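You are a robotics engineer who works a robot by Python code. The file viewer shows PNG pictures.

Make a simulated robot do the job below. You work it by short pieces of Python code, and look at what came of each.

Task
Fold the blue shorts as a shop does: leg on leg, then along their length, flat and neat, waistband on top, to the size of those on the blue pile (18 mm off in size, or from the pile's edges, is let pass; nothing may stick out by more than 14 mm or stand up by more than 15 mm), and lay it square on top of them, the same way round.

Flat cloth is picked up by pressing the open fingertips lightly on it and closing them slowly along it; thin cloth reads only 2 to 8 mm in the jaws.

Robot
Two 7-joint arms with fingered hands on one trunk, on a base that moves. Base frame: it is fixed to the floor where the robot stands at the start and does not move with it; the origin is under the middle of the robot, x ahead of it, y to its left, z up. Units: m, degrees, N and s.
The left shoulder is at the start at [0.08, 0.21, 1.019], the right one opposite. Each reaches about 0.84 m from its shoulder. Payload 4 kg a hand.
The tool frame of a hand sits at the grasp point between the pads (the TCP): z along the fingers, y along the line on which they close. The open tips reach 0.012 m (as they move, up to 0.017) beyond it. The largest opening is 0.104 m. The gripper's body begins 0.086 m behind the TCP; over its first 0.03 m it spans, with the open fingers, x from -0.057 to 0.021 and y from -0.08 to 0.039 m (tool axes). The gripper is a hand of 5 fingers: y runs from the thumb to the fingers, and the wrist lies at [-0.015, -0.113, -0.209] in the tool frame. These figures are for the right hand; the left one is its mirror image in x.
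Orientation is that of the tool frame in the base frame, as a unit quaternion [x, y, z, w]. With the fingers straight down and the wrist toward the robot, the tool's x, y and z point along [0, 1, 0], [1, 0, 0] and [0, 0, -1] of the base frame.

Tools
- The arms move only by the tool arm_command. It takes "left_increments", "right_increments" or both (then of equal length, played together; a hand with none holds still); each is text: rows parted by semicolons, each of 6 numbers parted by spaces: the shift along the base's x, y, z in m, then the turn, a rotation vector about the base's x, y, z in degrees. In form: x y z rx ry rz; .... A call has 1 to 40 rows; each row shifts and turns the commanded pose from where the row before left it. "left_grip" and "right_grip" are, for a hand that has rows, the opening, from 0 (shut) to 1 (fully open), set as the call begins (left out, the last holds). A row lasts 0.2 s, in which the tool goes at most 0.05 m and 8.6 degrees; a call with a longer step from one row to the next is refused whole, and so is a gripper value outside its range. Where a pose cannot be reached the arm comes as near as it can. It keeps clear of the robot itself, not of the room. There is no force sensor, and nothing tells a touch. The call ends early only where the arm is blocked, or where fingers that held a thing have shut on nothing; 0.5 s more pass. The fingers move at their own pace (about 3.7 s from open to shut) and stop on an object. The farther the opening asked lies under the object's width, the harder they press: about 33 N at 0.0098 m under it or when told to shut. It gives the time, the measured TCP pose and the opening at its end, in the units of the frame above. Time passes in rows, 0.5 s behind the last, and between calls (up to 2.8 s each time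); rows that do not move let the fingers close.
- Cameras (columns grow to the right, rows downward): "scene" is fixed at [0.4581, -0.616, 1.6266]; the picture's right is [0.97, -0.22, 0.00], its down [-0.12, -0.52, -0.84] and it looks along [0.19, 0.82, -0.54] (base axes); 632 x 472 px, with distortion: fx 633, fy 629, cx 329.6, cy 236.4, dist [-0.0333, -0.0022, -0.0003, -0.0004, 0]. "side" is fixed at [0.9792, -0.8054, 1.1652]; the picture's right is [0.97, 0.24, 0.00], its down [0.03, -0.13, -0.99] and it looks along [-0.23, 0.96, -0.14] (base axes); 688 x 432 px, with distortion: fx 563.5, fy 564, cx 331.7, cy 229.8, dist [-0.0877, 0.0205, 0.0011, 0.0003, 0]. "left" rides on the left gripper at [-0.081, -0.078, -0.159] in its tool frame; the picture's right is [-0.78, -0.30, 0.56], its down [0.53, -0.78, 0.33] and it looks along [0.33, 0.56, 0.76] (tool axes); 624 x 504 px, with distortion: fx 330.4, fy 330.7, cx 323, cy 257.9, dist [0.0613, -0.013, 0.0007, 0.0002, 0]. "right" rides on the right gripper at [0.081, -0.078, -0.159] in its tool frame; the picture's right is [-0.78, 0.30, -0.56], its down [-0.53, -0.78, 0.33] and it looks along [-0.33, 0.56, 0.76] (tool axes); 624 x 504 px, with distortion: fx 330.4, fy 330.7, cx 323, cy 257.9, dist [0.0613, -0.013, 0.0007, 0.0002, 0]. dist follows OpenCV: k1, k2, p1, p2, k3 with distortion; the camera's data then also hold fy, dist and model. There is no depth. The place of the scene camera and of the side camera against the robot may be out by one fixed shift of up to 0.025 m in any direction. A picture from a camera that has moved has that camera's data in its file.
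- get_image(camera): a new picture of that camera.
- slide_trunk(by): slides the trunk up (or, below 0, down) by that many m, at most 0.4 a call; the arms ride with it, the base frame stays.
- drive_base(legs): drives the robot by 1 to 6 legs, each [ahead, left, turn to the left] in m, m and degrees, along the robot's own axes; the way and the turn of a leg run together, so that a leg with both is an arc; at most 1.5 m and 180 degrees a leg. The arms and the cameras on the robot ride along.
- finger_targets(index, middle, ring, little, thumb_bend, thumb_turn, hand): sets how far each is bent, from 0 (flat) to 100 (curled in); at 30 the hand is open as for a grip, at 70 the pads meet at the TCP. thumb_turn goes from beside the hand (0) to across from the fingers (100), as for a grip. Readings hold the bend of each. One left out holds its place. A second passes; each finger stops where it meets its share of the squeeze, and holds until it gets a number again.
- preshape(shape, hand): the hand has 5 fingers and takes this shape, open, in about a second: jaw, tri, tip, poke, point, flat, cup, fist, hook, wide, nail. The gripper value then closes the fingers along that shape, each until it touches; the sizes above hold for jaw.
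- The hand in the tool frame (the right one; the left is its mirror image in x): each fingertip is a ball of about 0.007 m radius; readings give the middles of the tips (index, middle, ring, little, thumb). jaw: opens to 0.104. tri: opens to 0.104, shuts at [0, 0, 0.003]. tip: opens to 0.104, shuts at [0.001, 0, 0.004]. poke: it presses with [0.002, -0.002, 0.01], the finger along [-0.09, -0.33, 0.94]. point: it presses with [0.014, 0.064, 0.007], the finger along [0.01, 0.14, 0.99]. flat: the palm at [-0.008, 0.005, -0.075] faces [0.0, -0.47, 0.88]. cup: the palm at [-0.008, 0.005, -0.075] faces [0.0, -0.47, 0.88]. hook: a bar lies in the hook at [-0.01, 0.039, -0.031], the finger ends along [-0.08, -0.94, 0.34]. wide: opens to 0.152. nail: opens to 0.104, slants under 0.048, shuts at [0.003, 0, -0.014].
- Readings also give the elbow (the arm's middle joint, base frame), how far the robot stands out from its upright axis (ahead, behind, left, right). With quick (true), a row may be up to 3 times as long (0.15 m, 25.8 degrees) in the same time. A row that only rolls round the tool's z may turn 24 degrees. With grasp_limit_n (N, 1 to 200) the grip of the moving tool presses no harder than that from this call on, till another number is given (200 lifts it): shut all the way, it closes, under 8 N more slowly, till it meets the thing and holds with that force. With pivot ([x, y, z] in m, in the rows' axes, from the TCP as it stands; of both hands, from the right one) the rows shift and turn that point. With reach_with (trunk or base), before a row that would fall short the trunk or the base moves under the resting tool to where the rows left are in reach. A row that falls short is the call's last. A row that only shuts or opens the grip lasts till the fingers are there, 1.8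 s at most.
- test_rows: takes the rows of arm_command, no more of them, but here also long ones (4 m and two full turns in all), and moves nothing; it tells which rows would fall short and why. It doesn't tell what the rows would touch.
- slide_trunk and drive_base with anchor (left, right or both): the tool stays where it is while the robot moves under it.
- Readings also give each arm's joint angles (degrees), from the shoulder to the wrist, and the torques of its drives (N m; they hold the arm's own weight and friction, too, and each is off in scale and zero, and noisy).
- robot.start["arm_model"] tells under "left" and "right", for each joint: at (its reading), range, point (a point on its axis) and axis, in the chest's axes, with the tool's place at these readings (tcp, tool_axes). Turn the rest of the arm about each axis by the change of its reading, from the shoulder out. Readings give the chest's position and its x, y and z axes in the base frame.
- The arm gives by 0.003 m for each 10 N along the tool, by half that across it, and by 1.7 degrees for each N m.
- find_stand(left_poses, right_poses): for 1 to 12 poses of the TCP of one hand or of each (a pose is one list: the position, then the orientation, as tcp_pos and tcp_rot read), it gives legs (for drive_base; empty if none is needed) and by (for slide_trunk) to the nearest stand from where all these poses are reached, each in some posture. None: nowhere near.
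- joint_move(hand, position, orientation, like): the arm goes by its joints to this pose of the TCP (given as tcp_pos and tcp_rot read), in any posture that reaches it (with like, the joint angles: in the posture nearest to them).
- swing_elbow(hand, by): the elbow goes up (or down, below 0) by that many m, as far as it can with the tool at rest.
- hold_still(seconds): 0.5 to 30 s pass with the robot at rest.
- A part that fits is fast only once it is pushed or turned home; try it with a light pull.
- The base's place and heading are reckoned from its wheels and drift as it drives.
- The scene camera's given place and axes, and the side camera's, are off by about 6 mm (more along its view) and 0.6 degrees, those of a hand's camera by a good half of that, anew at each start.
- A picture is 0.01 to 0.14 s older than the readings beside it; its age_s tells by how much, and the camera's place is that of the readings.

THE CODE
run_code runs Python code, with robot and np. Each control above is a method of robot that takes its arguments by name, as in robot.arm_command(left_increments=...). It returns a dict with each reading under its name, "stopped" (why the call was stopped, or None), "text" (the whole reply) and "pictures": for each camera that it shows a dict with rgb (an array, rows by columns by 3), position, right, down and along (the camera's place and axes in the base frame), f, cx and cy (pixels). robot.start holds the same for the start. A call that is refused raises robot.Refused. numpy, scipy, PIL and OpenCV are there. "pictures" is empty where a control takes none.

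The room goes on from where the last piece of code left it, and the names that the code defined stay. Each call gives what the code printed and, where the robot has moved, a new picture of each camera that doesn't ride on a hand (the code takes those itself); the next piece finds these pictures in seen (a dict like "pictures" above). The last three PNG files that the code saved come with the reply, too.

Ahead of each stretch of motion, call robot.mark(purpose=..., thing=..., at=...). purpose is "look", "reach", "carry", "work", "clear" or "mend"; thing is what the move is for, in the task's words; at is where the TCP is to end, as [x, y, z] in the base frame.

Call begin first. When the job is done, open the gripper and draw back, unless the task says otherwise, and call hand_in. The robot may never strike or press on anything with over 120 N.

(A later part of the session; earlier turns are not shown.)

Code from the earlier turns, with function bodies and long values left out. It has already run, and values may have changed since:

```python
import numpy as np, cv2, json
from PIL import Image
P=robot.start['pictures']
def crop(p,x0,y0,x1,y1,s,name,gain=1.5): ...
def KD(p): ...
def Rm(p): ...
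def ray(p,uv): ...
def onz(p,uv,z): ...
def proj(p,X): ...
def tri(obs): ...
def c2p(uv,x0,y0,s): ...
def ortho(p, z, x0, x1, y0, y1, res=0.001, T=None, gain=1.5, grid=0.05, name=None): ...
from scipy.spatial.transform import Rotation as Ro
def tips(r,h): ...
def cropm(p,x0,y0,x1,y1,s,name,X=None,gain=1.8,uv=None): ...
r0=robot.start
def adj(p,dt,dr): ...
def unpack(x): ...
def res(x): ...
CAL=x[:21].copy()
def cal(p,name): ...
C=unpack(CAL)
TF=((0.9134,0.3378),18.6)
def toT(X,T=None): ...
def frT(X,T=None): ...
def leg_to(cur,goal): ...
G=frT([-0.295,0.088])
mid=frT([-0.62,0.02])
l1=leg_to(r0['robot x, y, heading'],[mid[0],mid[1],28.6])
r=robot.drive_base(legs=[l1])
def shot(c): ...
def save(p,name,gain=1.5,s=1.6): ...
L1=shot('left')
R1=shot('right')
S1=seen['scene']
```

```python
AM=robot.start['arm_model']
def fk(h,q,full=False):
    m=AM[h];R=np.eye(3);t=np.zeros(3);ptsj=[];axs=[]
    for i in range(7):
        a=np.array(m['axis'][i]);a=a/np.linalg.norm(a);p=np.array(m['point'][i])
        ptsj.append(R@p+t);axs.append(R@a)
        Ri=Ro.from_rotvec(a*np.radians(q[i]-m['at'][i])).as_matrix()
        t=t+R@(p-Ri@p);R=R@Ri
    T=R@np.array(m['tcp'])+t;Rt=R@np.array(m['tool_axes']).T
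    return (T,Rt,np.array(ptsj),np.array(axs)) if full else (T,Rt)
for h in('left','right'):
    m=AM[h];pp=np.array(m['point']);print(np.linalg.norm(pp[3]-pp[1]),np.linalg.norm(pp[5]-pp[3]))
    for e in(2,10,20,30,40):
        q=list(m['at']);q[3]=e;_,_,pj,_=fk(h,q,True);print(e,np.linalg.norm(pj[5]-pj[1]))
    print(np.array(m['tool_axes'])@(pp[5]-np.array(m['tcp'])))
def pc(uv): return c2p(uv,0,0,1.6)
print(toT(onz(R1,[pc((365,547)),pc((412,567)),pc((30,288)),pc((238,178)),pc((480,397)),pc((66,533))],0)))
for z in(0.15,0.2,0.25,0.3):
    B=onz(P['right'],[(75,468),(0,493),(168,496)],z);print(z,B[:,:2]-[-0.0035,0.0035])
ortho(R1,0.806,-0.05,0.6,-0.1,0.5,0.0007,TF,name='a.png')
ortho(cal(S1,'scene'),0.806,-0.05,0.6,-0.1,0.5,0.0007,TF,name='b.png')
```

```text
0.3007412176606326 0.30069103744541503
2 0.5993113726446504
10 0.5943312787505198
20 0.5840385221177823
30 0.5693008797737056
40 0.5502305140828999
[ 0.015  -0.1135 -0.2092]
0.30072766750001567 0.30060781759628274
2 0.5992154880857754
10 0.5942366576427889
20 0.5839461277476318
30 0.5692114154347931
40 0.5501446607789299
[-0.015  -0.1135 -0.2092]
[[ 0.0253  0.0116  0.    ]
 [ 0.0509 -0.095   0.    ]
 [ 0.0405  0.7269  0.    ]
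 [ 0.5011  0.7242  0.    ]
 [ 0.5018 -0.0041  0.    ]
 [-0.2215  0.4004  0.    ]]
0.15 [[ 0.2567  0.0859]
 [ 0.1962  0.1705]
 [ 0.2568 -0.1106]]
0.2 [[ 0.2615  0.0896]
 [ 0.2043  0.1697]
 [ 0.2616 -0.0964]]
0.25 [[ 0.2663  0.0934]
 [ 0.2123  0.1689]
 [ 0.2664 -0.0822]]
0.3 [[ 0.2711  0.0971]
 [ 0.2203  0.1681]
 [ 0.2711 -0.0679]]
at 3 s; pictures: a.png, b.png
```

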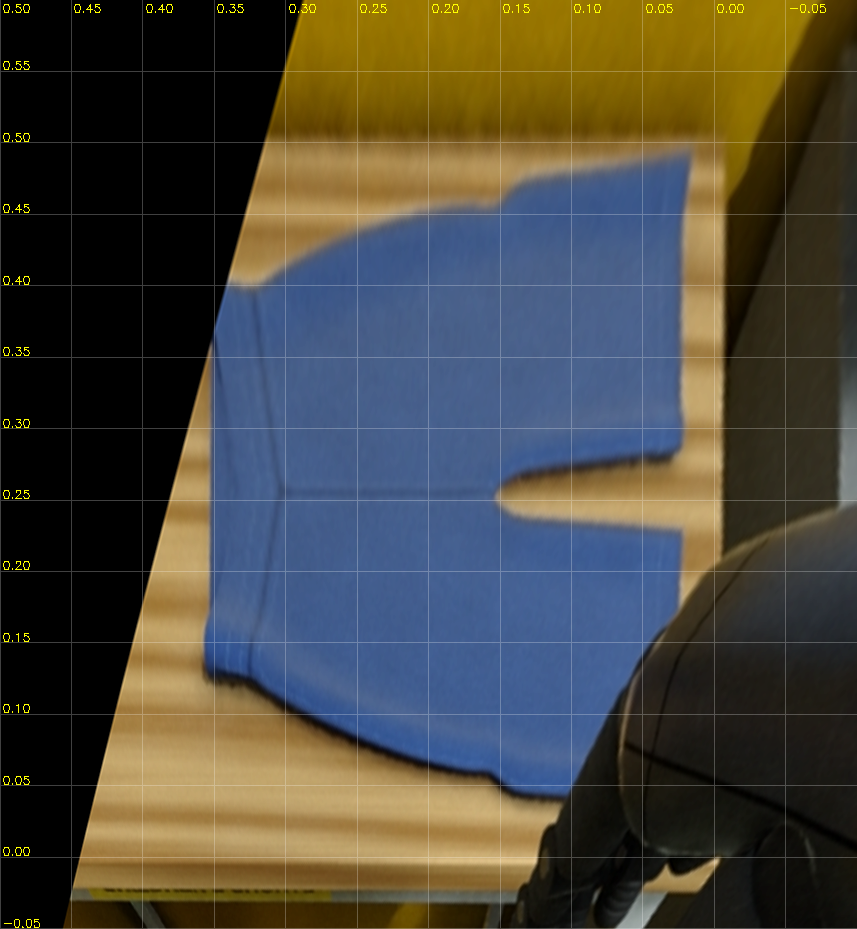

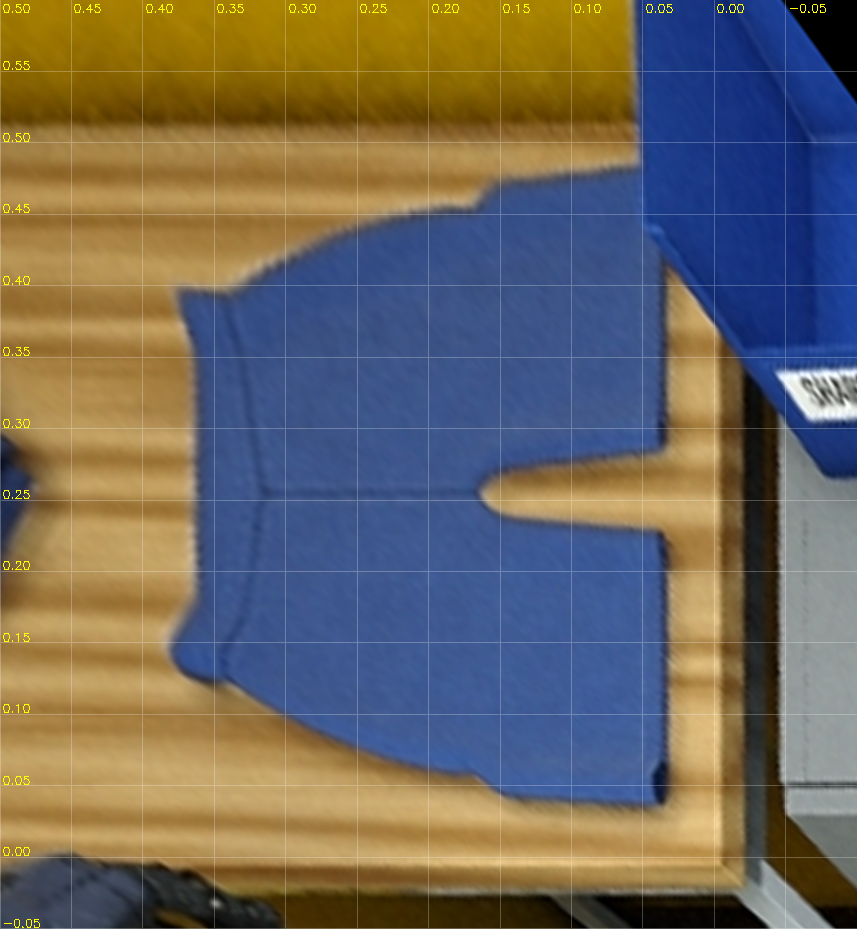

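```python
G=frT([-0.295,0.088])
l2=leg_to(r['robot x, y, heading'],[G[0],G[1],30.0]);print(l2)
robot.mark(purpose='reach',thing='blue shorts',at=[float(v) for v in frT([0.11,0.24,0.926])])
r=robot.drive_base(legs=[l2]);print(r['text'])
print(toT(r['robot x, y, heading'][:2]),toT(r['left_tcp_pos']),toT(r['right_tcp_pos']))
L2=shot('left');R2=shot('right');r2=r
save(L2,'a.png');save(R2,'b.png')
```

```text
[0.3405289410165494, 0.015519705868673938, 1.8999999999999988]
time_s: 5.5
left_tcp_pos: [0.7175, 0.9199, 0.9266]
left_tcp_rot: [0.495, 0.869, -0.002, 0.001]
left_gripper_width: 0.1036
left_shape: jaw
left_bend: [30.0, 30.0, 30.0, 30.0, 30.0, 97.0]
left_fingertips: [[-0.0066, 0.058, 0.0026], [0.0111, 0.0581, 0.0042], [0.0284, 0.0606, 0.0003], [0.0431, 0.0564, -0.019], [0.0008, -0.0587, 0.0026]]
left_joint angles: [90.4, 73.8, -46.2, 103.9, 79.0, -98.5, 2.3]
left_joint torques: [0.6, 11.11, 4.03, 0.42, -0.03, 0.87, 0.01]
left_elbow: [0.418, 0.793, 0.922]
right_tcp_pos: [0.9397, 0.6172, 0.9255]
right_tcp_rot: [0.495, 0.869, -0.002, 0.001]
right_gripper_width: 0.1036
right_shape: jaw
right_bend: [30.0, 30.0, 30.0, 30.0, 30.0, 97.0]
right_fingertips: [[0.0059, 0.0579, 0.0031], [-0.0107, 0.0586, 0.0042], [-0.028, 0.0597, 0.0], [-0.043, 0.0569, -0.0192], [0.0, -0.0589, 0.0023]]
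right_joint angles: [-83.1, 73.2, 44.4, 96.0, -73.3, -98.4, 1.1]
right_joint torques: [-1.02, 15.17, -4.07, 1.99, -0.05, 0.53, -0.1]
right_elbow: [0.664, 0.45, 0.919]
trunk travel left (down, up): [-0.394, 0.446]
robot x, y, heading: [0.6148, 0.3402, 30.8]
stands out: [0.5, 0.27, 0.56, 0.28]
chest position: [0.616, 0.3391, 1.0188]
chest axes: [[0.8601, 0.5101, -0.0021], [-0.5101, 0.8601, -0.0023], [0.0006, 0.0031, 1.0]]
[-0.2822  0.0975] [-0.      0.6142  0.9266] [0.114  0.2564 0.9255]
at 6 s; pictures: scene, side, a.png, b.png
```

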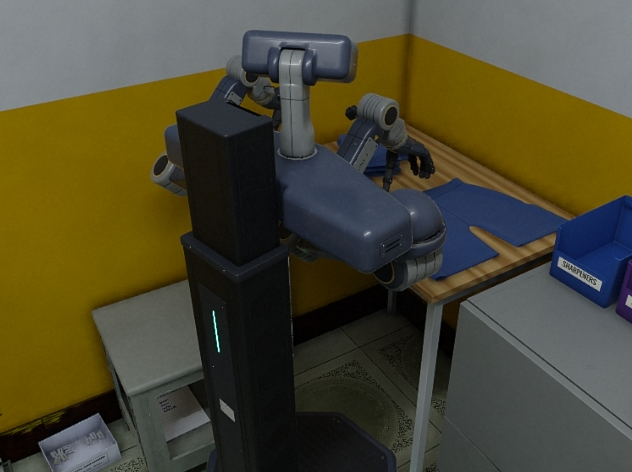

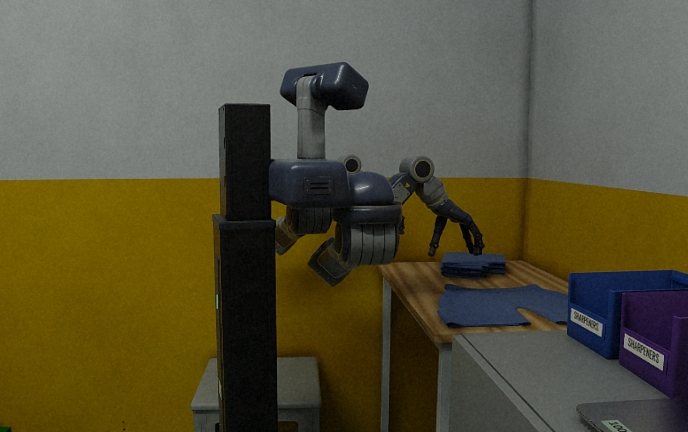

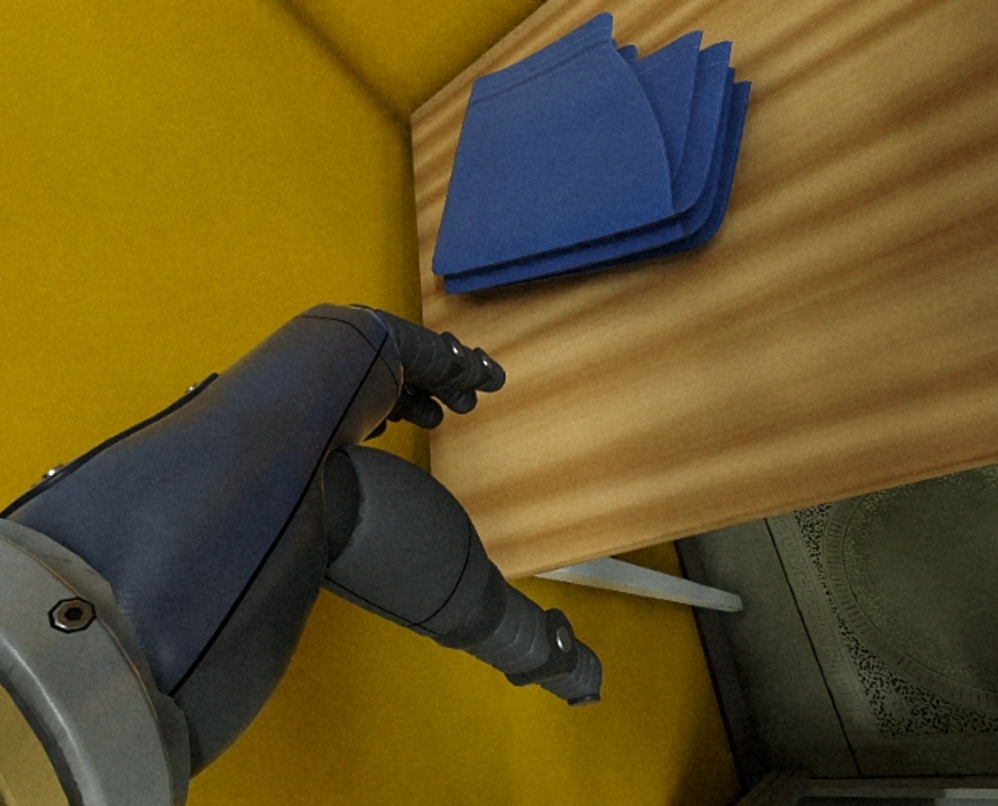

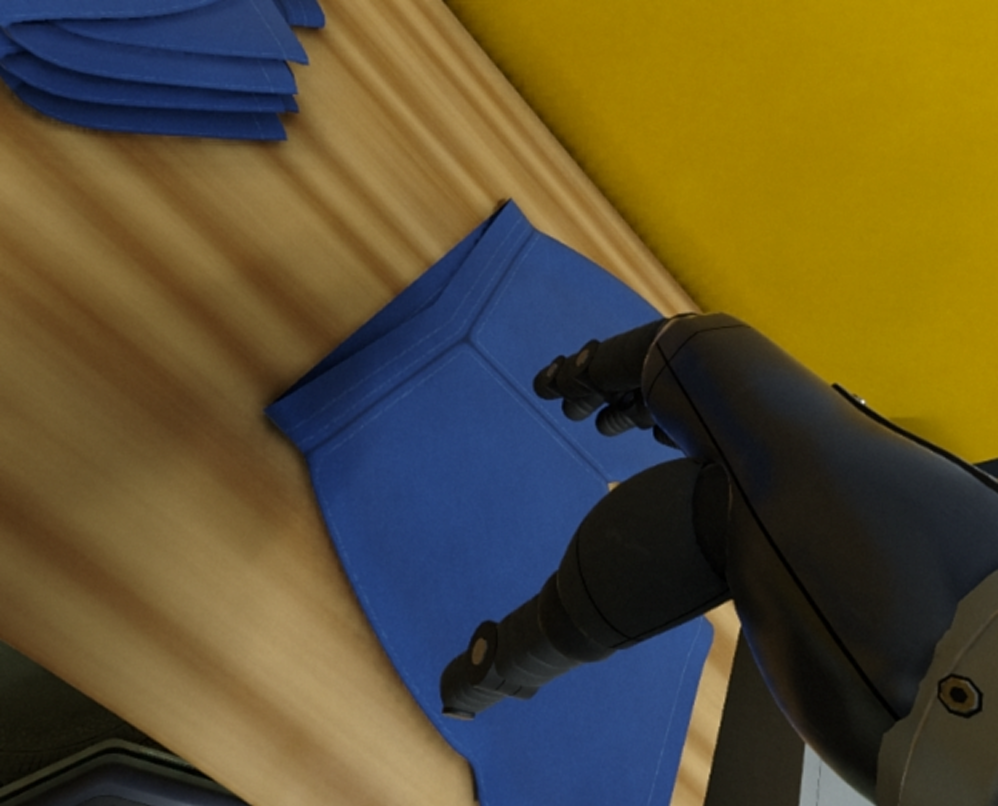

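```python
cropm(L2,250,0,490,200,4.5,'a.png',None,2.2)
cropm(R2,0,0,240,110,4.5,'b.png',None,2.0)
cropm(R2,150,110,430,330,4,'c.png',None,2.0)
```

```text
at 6 s; pictures: a.png, b.png, c.png
```

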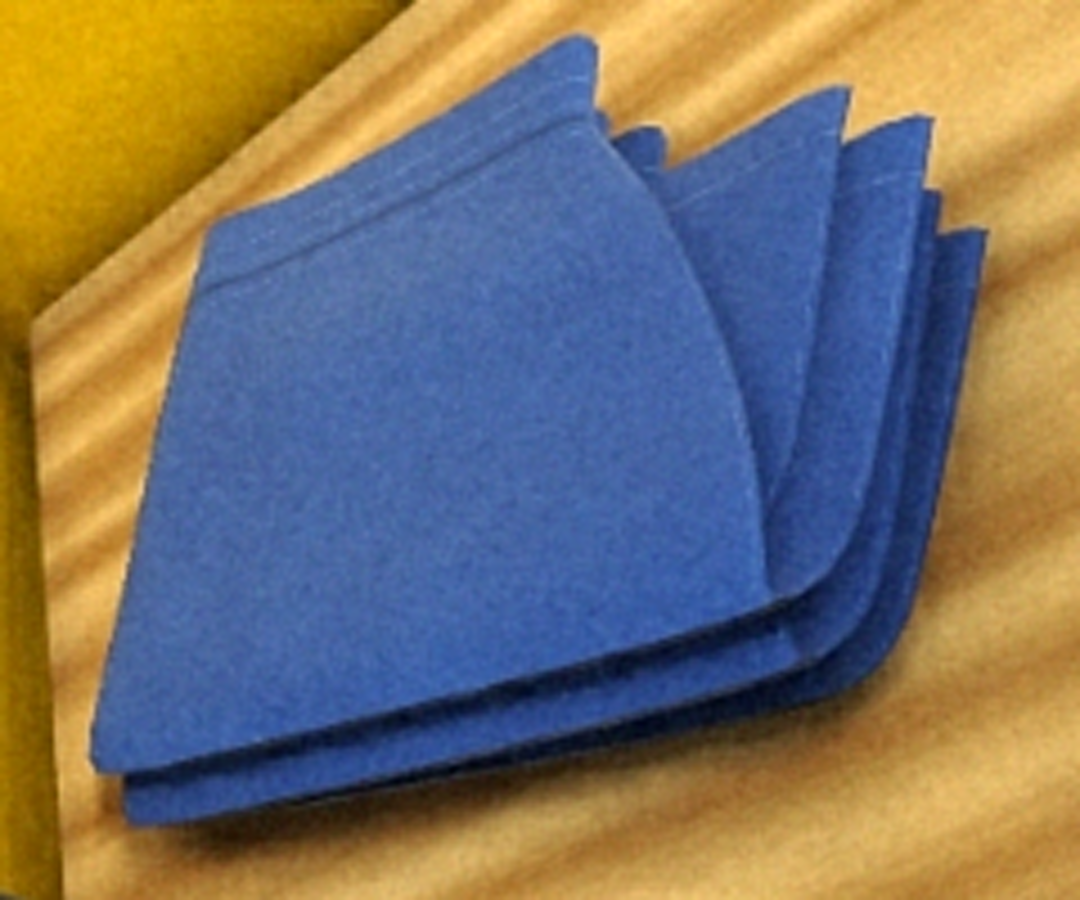

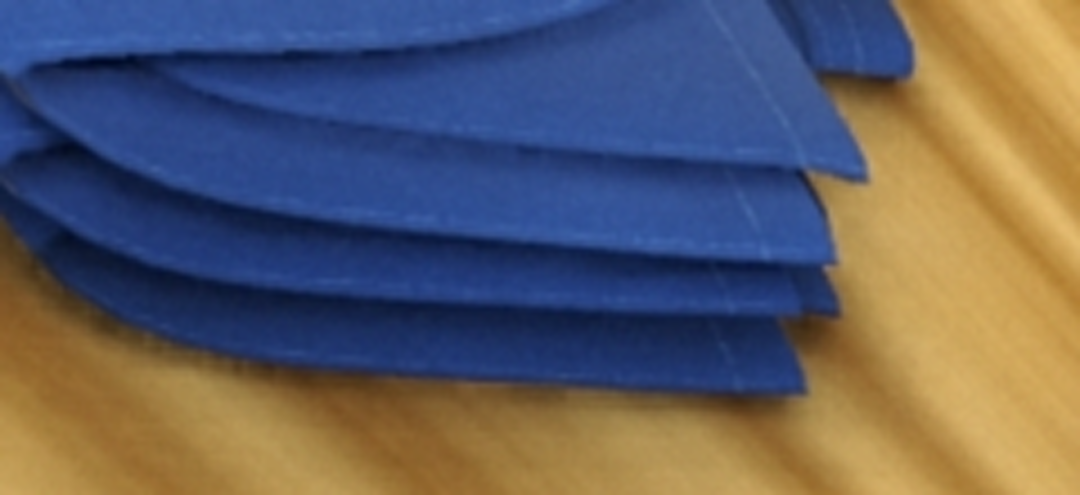

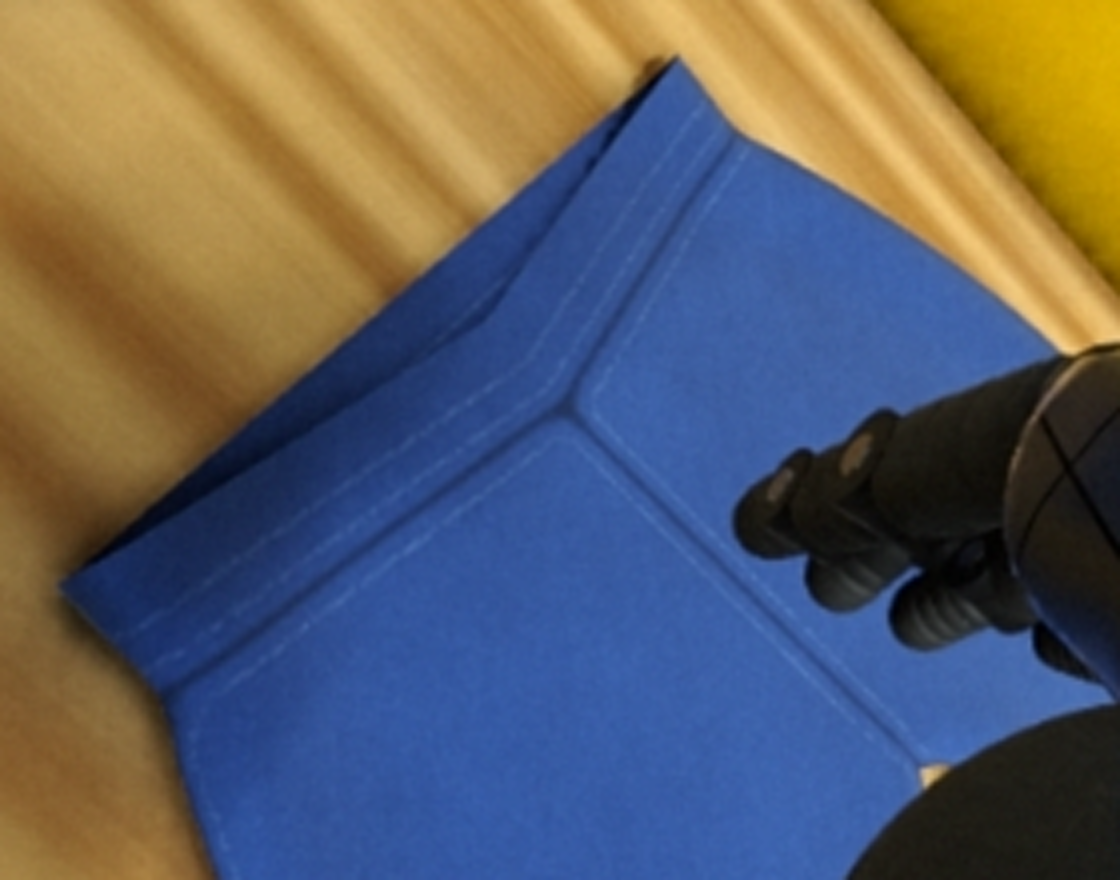

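```python
for k,(a,b) in {'hem a':((848,88),(868,180)),'hem b':((932,117),(836,263)),'hem c':((940,192),(838,314)),'hem d':((988,231),(805,393)),'wb bot':((662,130),(912,76)),'notch':((772,597),(18,72))}.items():
    Xk,e=tri([(L2,c2p(a,250,0,4.5)),(R2,c2p(b,0,0,4.5))]);print(k,toT(Xk),np.round(e,4))
for z in(0.79,0.80,0.81):
    print(z,'front L',toT(onz(L2,[pc((510,578)),pc((997,462))],z))[:,:2].ravel(),'front R',toT(onz(R2,[pc((0,640)),pc((232,790))],z))[:,:2].ravel())
    print('  back L',toT(onz(L2,[pc((412,114)),pc((547,1))],z))[:,:2].ravel(),'back R',toT(onz(R2,[pc((445,1)),pc((700,310))],z))[:,:2].ravel())
a=ortho(L2,0.80,-0.05,0.6,-0.05,0.82,0.001,TF);b=ortho(R2,0.80,-0.05,0.6,-0.05,0.82,0.001,TF)
Image.fromarray(a).save('a.png');Image.fromarray(b).save('b.png')
ortho(L2,0.845,0.1,0.45,0.43,0.78,0.0004,TF,name='c.png',gain=2)
```

```text
hem a [0.3083 0.4877 0.8293] [0.0017 0.0017]
hem b [0.2856 0.476  0.827 ] [0.0016 0.0016]
hem c [0.2949 0.4781 0.8043] [0.0005 0.0005]
hem d [0.2811 0.4718 0.7958] [0.0016 0.0016]
wb bot [0.3819 0.5271 0.8003] [0.0031 0.0031]
notch [0.1784 0.5395 0.833 ] [0.0014 0.0014]
0.79 front L [0.0101 0.7139 0.0055 0.4628] front R [0.0052 0.3539 0.0051 0.2475]
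  back L [0.5567 0.7724 0.5531 0.5872] back R [0.5439 0.5211 0.5384 0.1363]
0.8 front L [0.0077 0.7073 0.0033 0.4647] front R [0.0057 0.3528 0.0056 0.25  ]
  back L [0.5359 0.7638 0.5324 0.5849] back R [0.5261 0.5144 0.5208 0.1426]
0.81 front L [0.0053 0.7007 0.0011 0.4666] front R [0.0062 0.3517 0.0061 0.2525]
  back L [0.515  0.7553 0.5116 0.5826] back R [0.5083 0.5076 0.5032 0.1489]
at 6 s; pictures: a.png, b.png, c.png
```

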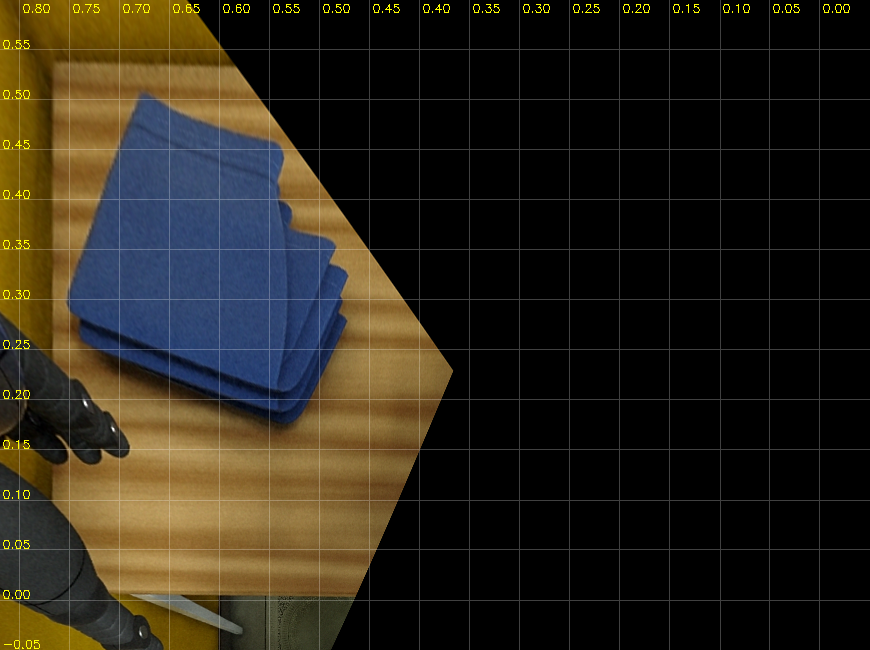

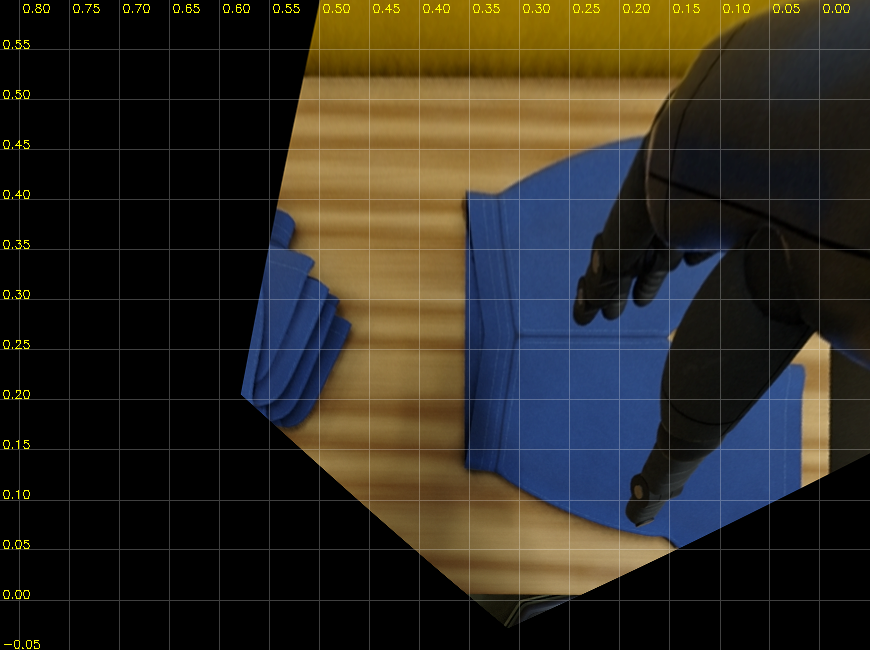

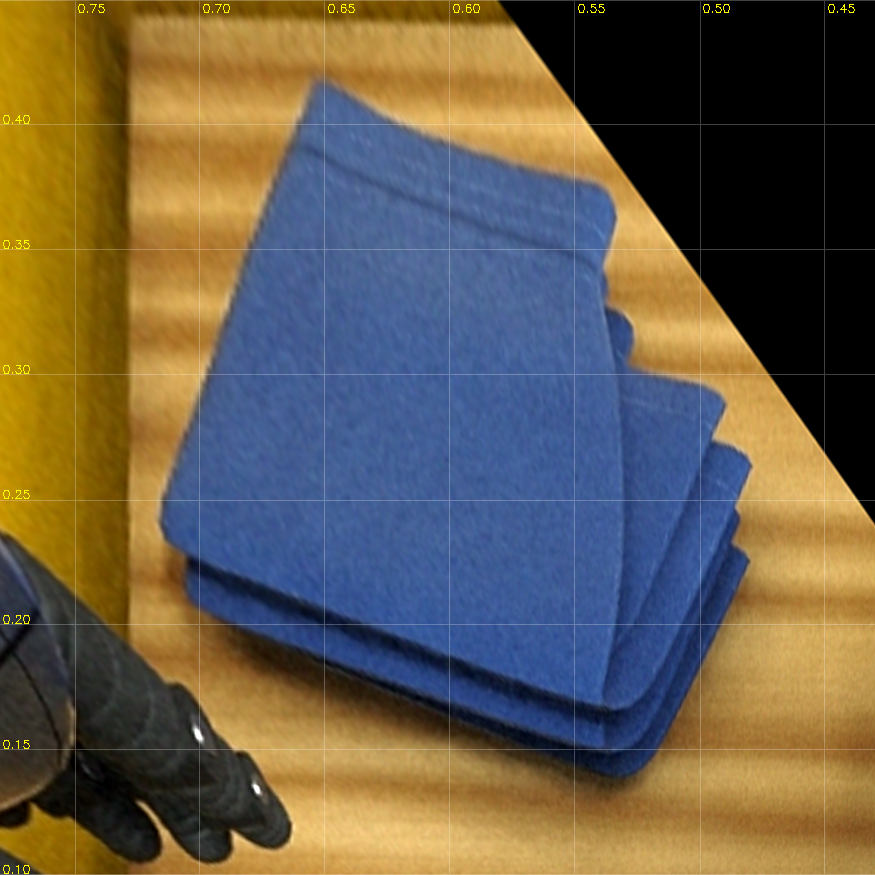

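```python
from scipy.spatial.transform import Slerp
R0=np.array([[0,1,0],[1,0,0],[0,0,-1.]]).T
def ori(yaw=0,tilt=0,roll=0):
    return Ro.from_euler('z',TF[1]+yaw,degrees=True)*Ro.from_euler('y',-tilt,degrees=True)*Ro.from_euler('x',roll,degrees=True)*Ro.from_matrix(R0)
def pose(u,v,z,yaw=0,tilt=0,roll=0): return (frT([u,v,z]),ori(yaw,tilt,roll))
def meas(r,h): return (np.array(r[h+'_tcp_pos']),Ro.from_quat(r[h+'_tcp_rot']))
def desc(p):
    M=(Ro.from_euler('z',-TF[1],degrees=True)*p[1]*Ro.from_matrix(R0).inv()).as_euler('ZYX',degrees=True)
    return np.r_[toT(p[0]),M[0],-M[1],M[2]]
def rows_of(start,path):
    out=[];a=start
    for b in path:
        out.append(np.r_[b[0]-a[0],(b[1]*a[1].inv()).as_rotvec(degrees=True)]);a=b
    return out
def txt(rows): return '; '.join(' '.join('%.5f'%v for v in r) for r in rows)
CMD={h:meas(r,h) for h in('left','right')}
def test(**paths):
    kw={h+'_increments':txt(rows_of(CMD[h],p)) for h,p in paths.items()}
    t=robot.test_rows(**kw);print(t['text']);return t
def arc(uc,rad,v,z0,z1,n,yaw0=0,yaw1=0,tilt1=25):
    out=[]
    for i in range(1,n+1):
        s=i/n;out.append(pose(uc+rad*np.cos(np.pi*s),v,z0+(z1-z0)*s+rad*.9*np.sin(np.pi*s),yaw0+(yaw1-yaw0)*s,tilt1*s))
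    return out
for tl in (0,25):
    pr=[pose(.46,.045,.88),pose(.46,.045,.81)]+arc(.263,.19,.045,.81,.83,8,tilt1=tl)
    pl=[pose(.38,.33,.88),pose(.38,.33,.81)]+arc(.263,.105,.33,.81,.83,8,tilt1=tl)
    test(left=pl,right=pr)
```

```text
every row is in reach
left fingertips at the last pose, as now bent (base frame): [[1.014, 0.712, 0.828], [1.009, 0.728, 0.827], [1.005, 0.745, 0.831], [0.997, 0.758, 0.85], [0.901, 0.68, 0.829]]
right fingertips at the last pose, as now bent (base frame): [[1.021, 0.426, 0.828], [1.027, 0.41, 0.827], [1.033, 0.394, 0.831], [1.035, 0.379, 0.85], [0.912, 0.383, 0.829]]
right hand would fall short: row 9, 10 (row 9: the arm would meet the robot's body; short by 0.008 m and 0.0 degrees; the last pose is in reach with the trunk moved by 0.05 m; with reach_with the robot looks for a place from which the rows are in reach)
left fingertips at the last pose, as now bent (base frame): [[1.01, 0.711, 0.853], [1.006, 0.727, 0.853], [1.0, 0.743, 0.857], [0.985, 0.754, 0.873], [0.907, 0.682, 0.804]]
right fingertips at the last pose, as now bent (base frame): [[1.017, 0.425, 0.853], [1.023, 0.409, 0.852], [1.027, 0.393, 0.856], [1.023, 0.375, 0.872], [0.918, 0.385, 0.804]]
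at 6 s; pictures: scene, side
```

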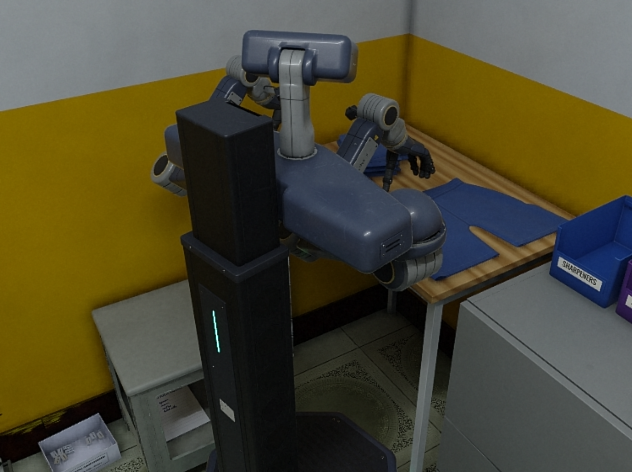

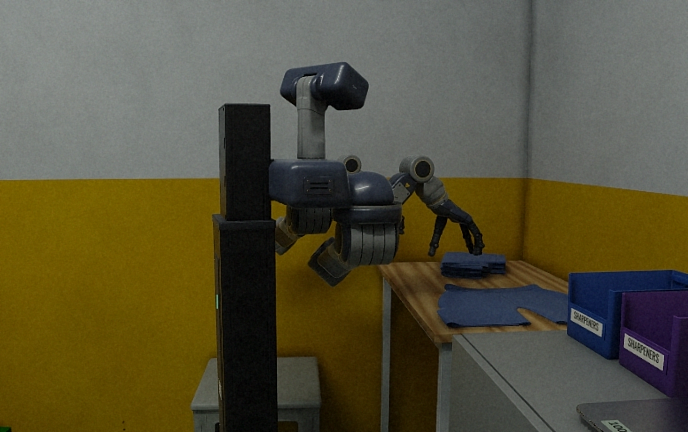

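```python
def lin(a,b,n=None,step=0.04,ang=7.0,ease=False):
    d=np.linalg.norm(b[0]-a[0]);an=(b[1]*a[1].inv()).magnitude()*180/np.pi
    if n is None: n=max(1,int(np.ceil(max(d/step,an/ang)*(1.25 if ease else 1))))
    sl=Slerp([0,1],Ro.concatenate([a[1],b[1]]));s=np.arange(1,n+1)/n
    if ease: s=0.6*s+0.4*(1-np.cos(np.pi*s))/2
    return [(a[0]+(b[0]-a[0])*t,sl(min(t,1.0))) for t in s]
LOG=[]
def show(r):
    print('t',r['time_s'],'stopped',r['stopped'])
    for h in('left','right'):
        m=meas(r,h);print(h,desc(m).round(4),'err',((toT(m[0])-toT(CMD[h][0]))*1000).round(1),'w',r[h+'_gripper_width'],'bend',r[h+'_bend'],'elbow',toT(r[h+'_elbow']).round(3))
        print('    q',r[h+'_joint angles'],'tq',r[h+'_joint torques'])
def go(left=None,right=None,lg=None,rg=None,quiet=False,**kw):
    global r
    n=max(len(p) for p in(left,right) if p is not None);ps={}
    for h,p,g in(('left',left,lg),('right',right,rg)):
        if p is None: continue
        p=list(p)+[p[-1]]*(n-len(p));ps[h]=p
        kw[h+'_increments']=txt(rows_of(CMD[h],p))
        if g is not None: kw[h+'_grip']=float(g)
    r=robot.arm_command(**kw)
    for h in ps: CMD[h]=ps[h][-1] if r['stopped'] is None else meas(r,h)
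    LOG.append(r)
    if not quiet: show(r)
    if r['stopped']: print(r['text'])
    return r
def sync():
    for h in CMD: CMD[h]=meas(r,h)
def mk(purpose,thing,p): robot.mark(purpose=purpose,thing=thing,at=[float(v) for v in p[0]])
mk('reach','blue shorts, far leg',pose(.455,.045,.81))
r=robot.slide_trunk(by=0.08);sync();show(r)
L3=shot('left');R3=shot('right')
for (A,B,nm) in((L2,L3,'a.png'),(R2,R3,'b.png')):
    Image.fromarray(np.hstack([ortho(A,0.797,-0.02,0.56,-0.03,0.8,0.0012,TF),ortho(B,0.797,-0.02,0.56,-0.03,0.8,0.0012,TF)])).save(nm)
print(L3['position']-L2['position'],R3['position']-R2['position'])
```

```text
t 7.1 stopped None
left [-0.0003  0.6144  1.0064 12.0664 -0.1991 -0.1134] err [0. 0. 0.] w 0.1036 bend [30.0, 30.0, 30.0, 30.0, 30.0, 97.0] elbow [-0.324  0.59   1.002]
    q [90.4, 74.0, -46.2, 103.9, 79.1, -98.6, 2.3] tq [0.12, 11.19, 4.26, 0.18, 0.02, 0.81, 0.04]
right [ 0.1141  0.2568  1.0052 12.0663 -0.1424 -0.213 ] err [0. 0. 0.] w 0.1036 bend [30.0, 30.0, 30.0, 30.0, 30.0, 97.0] elbow [-0.201  0.186  0.998]
    q [-83.1, 73.3, 44.4, 96.0, -73.4, -98.3, 1.1] tq [0.17, 15.67, -4.54, 1.66, -0.08, 0.52, -0.17]
[-0.0004  0.0002  0.0797] [-0.0004  0.0003  0.0796]
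at 7 s; pictures: scene, side, a.png, b.png
```

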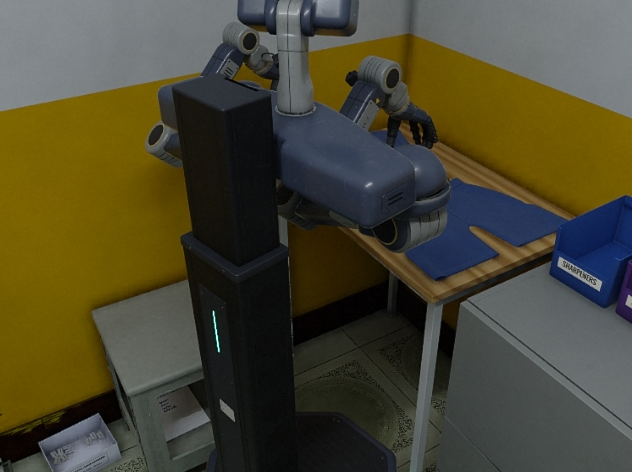

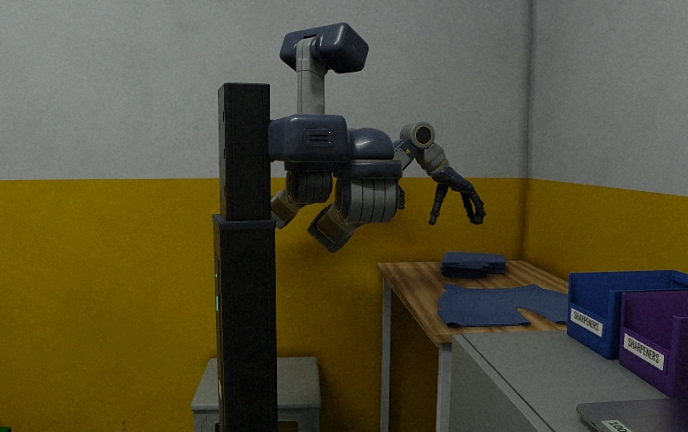

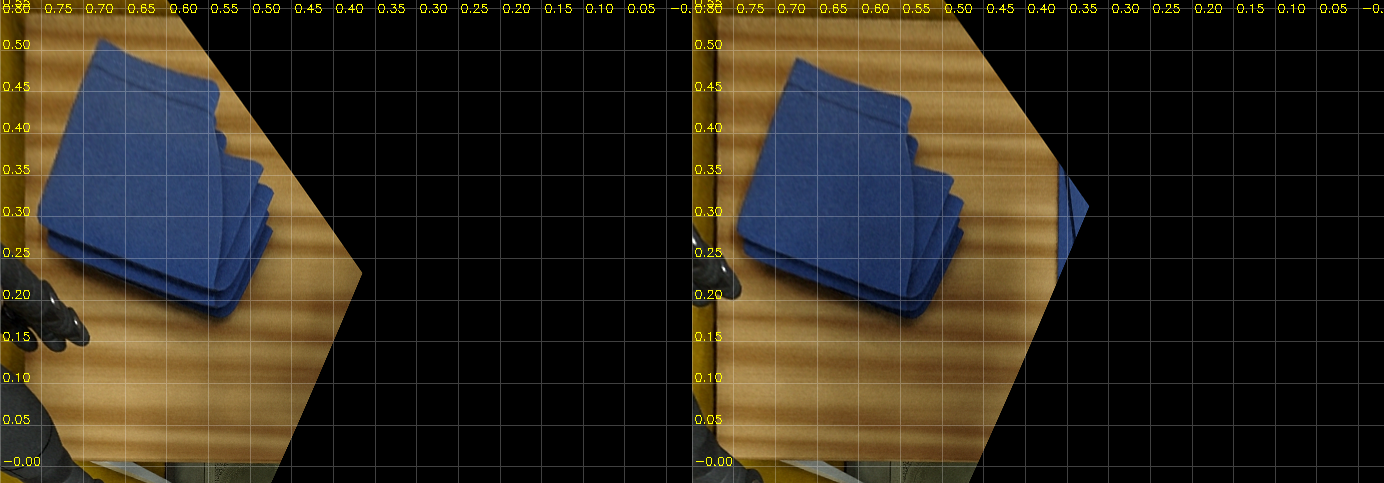

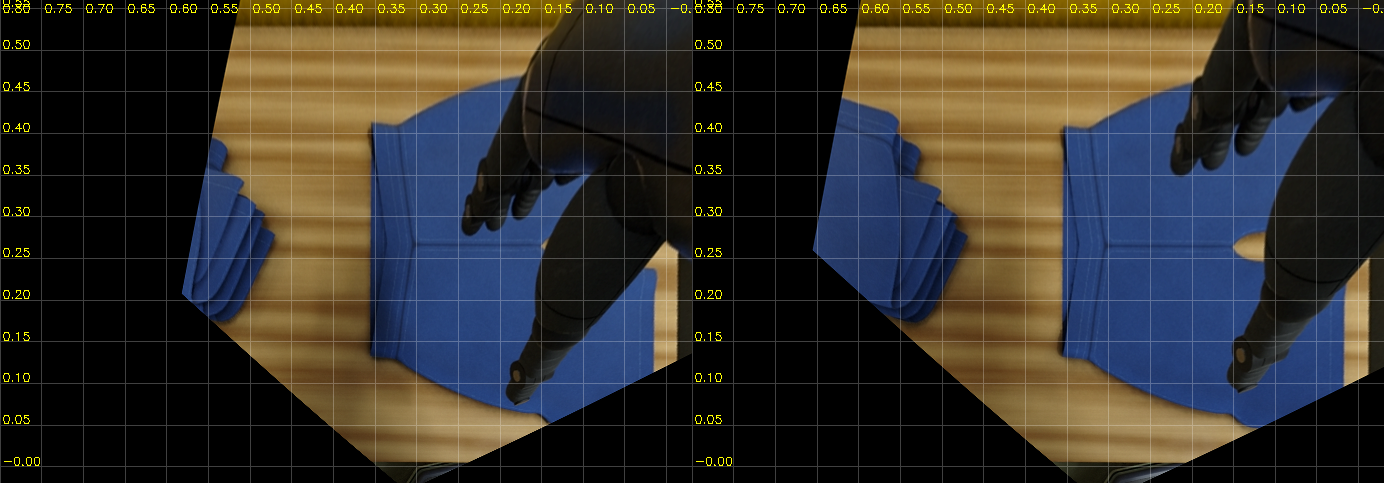

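```python
tl=pose(.372,.330,.865);tr=pose(.445,.048,.865)
mk('reach','blue shorts, far leg',tr)
n=14
go(left=lin(CMD['left'],tl,n,ease=True),right=lin(CMD['right'],tr,n,ease=True),lg=.42,rg=.42)
print(r['left_fingertips'],r['right_fingertips'])
L4=shot('left');R4=shot('right');r4=r
save(L4,'a.png');save(R4,'b.png')
```

```text
t 11.0 stopped None
left [ 0.3715  0.3271  0.8669 -0.0482  0.1599 -0.0261] err [-0.5 -2.9  1.9] w 0.0447 bend [53.0, 53.0, 53.0, 53.0, 53.0, 100.0] elbow [-0.008  0.476  1.017]
    q [17.9, 75.6, -68.2, 58.6, 50.6, -66.1, 25.6] tq [0.71, 15.66, 4.23, 2.57, -0.4, 0.76, 0.02]
right [ 0.4437  0.046   0.8658  0.1116 -0.      0.    ] err [-1.3 -2.   0.8] w 0.0447 bend [53.0, 53.0, 53.0, 53.0, 52.0, 100.0] elbow [0.045 0.1   0.999]
    q [-27.9, 72.3, 61.7, 58.7, -52.3, -66.6, -11.3] tq [-0.51, 18.94, -4.14, 3.9, 0.1, 0.56, -0.01]
[[-0.0055, 0.0294, 0.0042], [0.0105, 0.0288, 0.0033], [0.0265, 0.0293, -0.0009], [0.0432, 0.0316, -0.0125], [0.0007, -0.0299, 0.0031]] [[0.0059, 0.0298, 0.0042], [-0.011, 0.029, 0.0043], [-0.0272, 0.03, -0.0005], [-0.043, 0.0313, -0.0118], [-0.0001, -0.0301, 0.003]]
at 11 s; pictures: scene, side, a.png, b.png
```

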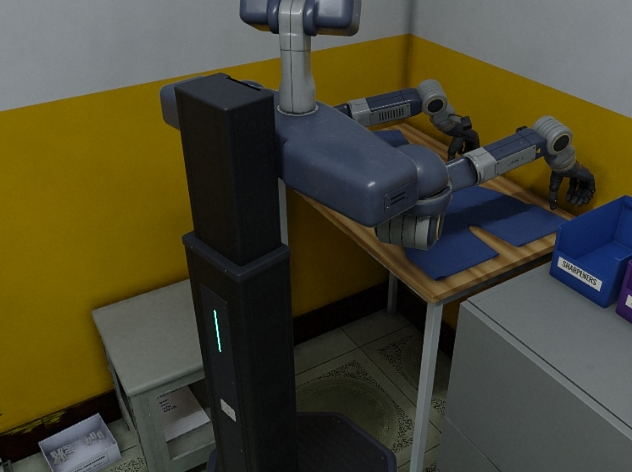

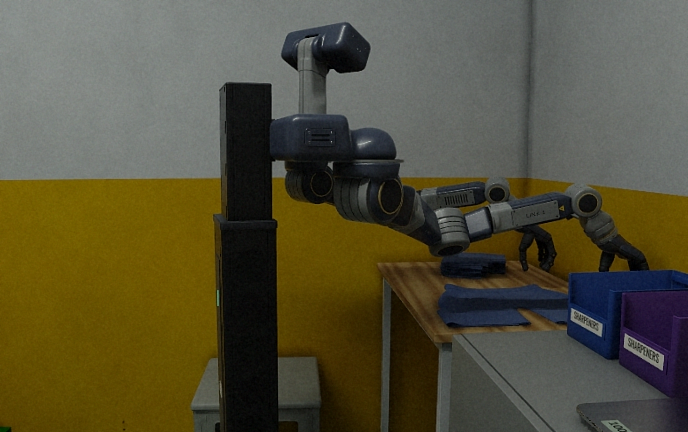

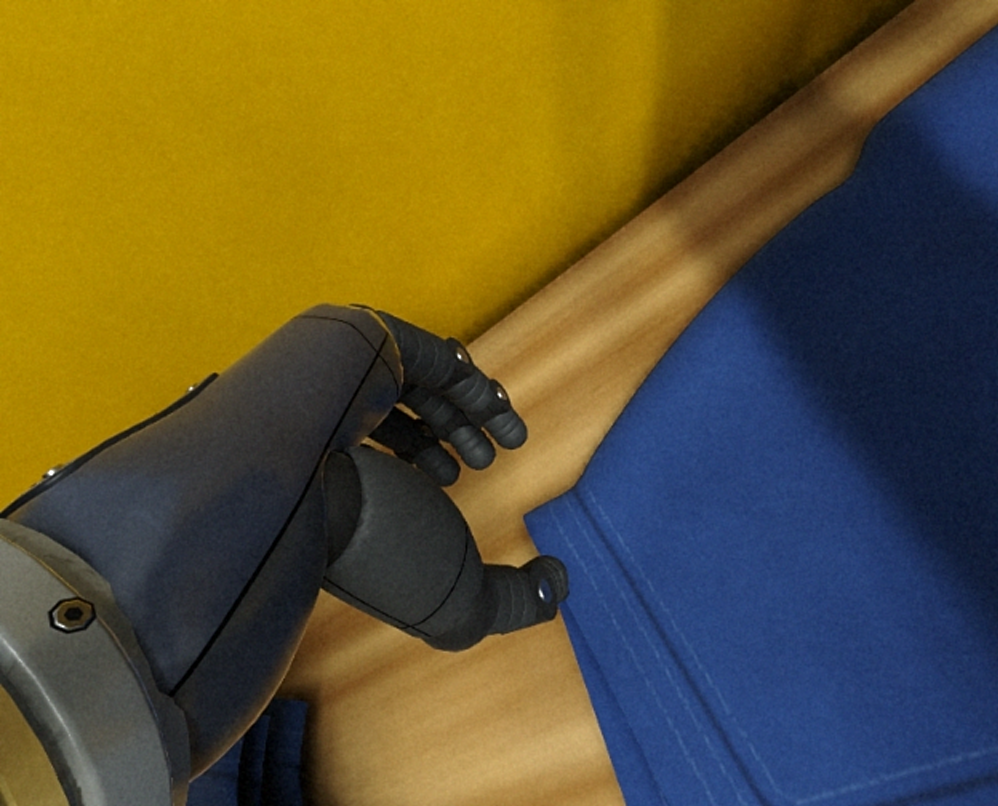

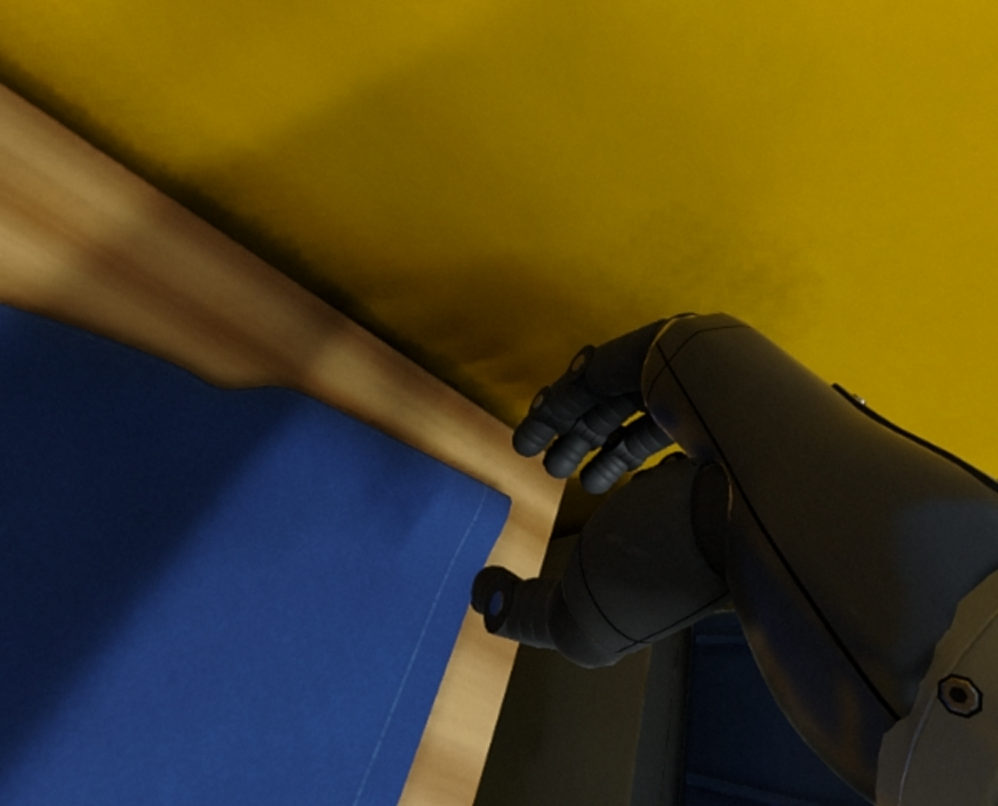

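```python
print(r['robot x, y, heading'],r2['robot x, y, heading'],r['chest position'],r['chest axes'])
def ncc_h(A,B,box,zs,hp=8):
    out=[]
    for z in zs:
        ims=[]
        for p in(A,B):
            im=ortho(p,z,*box,0.001,TF,gain=1,grid=0).astype(np.float32).sum(2);im=np.log(im+10)
            im=cv2.GaussianBlur(im,(0,0),1.2)-cv2.GaussianBlur(im,(0,0),hp);ims.append((im-im.mean())/im.std())
        out.append((ims[0]*ims[1]).mean())
    i=int(np.argmax(out));return zs[i].round(4),round(float(out[i]),2)
zs=np.arange(0.78,0.815,0.0005)
print('L2L3',ncc_h(L2,L3,(0.2,0.38,0.42,0.46),zs),ncc_h(L2,L3,(0.02,0.14,0.48,0.64),zs))
print('R2R3',ncc_h(R2,R3,(0.2,0.51,0.38,0.46),zs))
print('R3L4',ncc_h(R3,L4,(0.43,0.51,0.29,0.36),zs),ncc_h(R3,L4,(0.27,0.36,0.38,0.45),zs))
print('L3L4',ncc_h(L3,L4,(0.27,0.36,0.39,0.45),zs))
print('R3R4',ncc_h(R3,R4,(0.47,0.515,0.2,0.25),zs))
cropm(L4,280,200,420,400,4,'a.png',tips(r,'left'),2.2)
cropm(R4,250,200,420,430,4,'b.png',tips(r,'right'),2.2)
Image.fromarray(np.vstack([ortho(L4,0.805,0.3,0.55,-0.03,0.42,0.0005,TF,gain=2),ortho(R4,0.805,0.3,0.55,-0.03,0.42,0.0005,TF,gain=2)])).save('c.png')
```

```text
[0.6149, 0.3402, 30.8] [0.6148, 0.3402, 30.8] [0.6186, 0.3385, 1.0989] [[0.8601, 0.5101, -0.0036], [-0.5101, 0.8601, -0.0004], [0.0029, 0.0022, 1.0]]
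L2L3 (np.float64(0.7925), 0.16) (np.float64(0.7945), 0.95)
R2R3 (np.float64(0.8005), 0.98)
R3L4 (np.float64(0.796), 0.32) (np.float64(0.804), 0.48)
L3L4 (np.float64(0.8045), 0.53)
R3R4 (np.float64(0.8095), 0.38)
at 11 s; pictures: a.png, b.png, c.png
```

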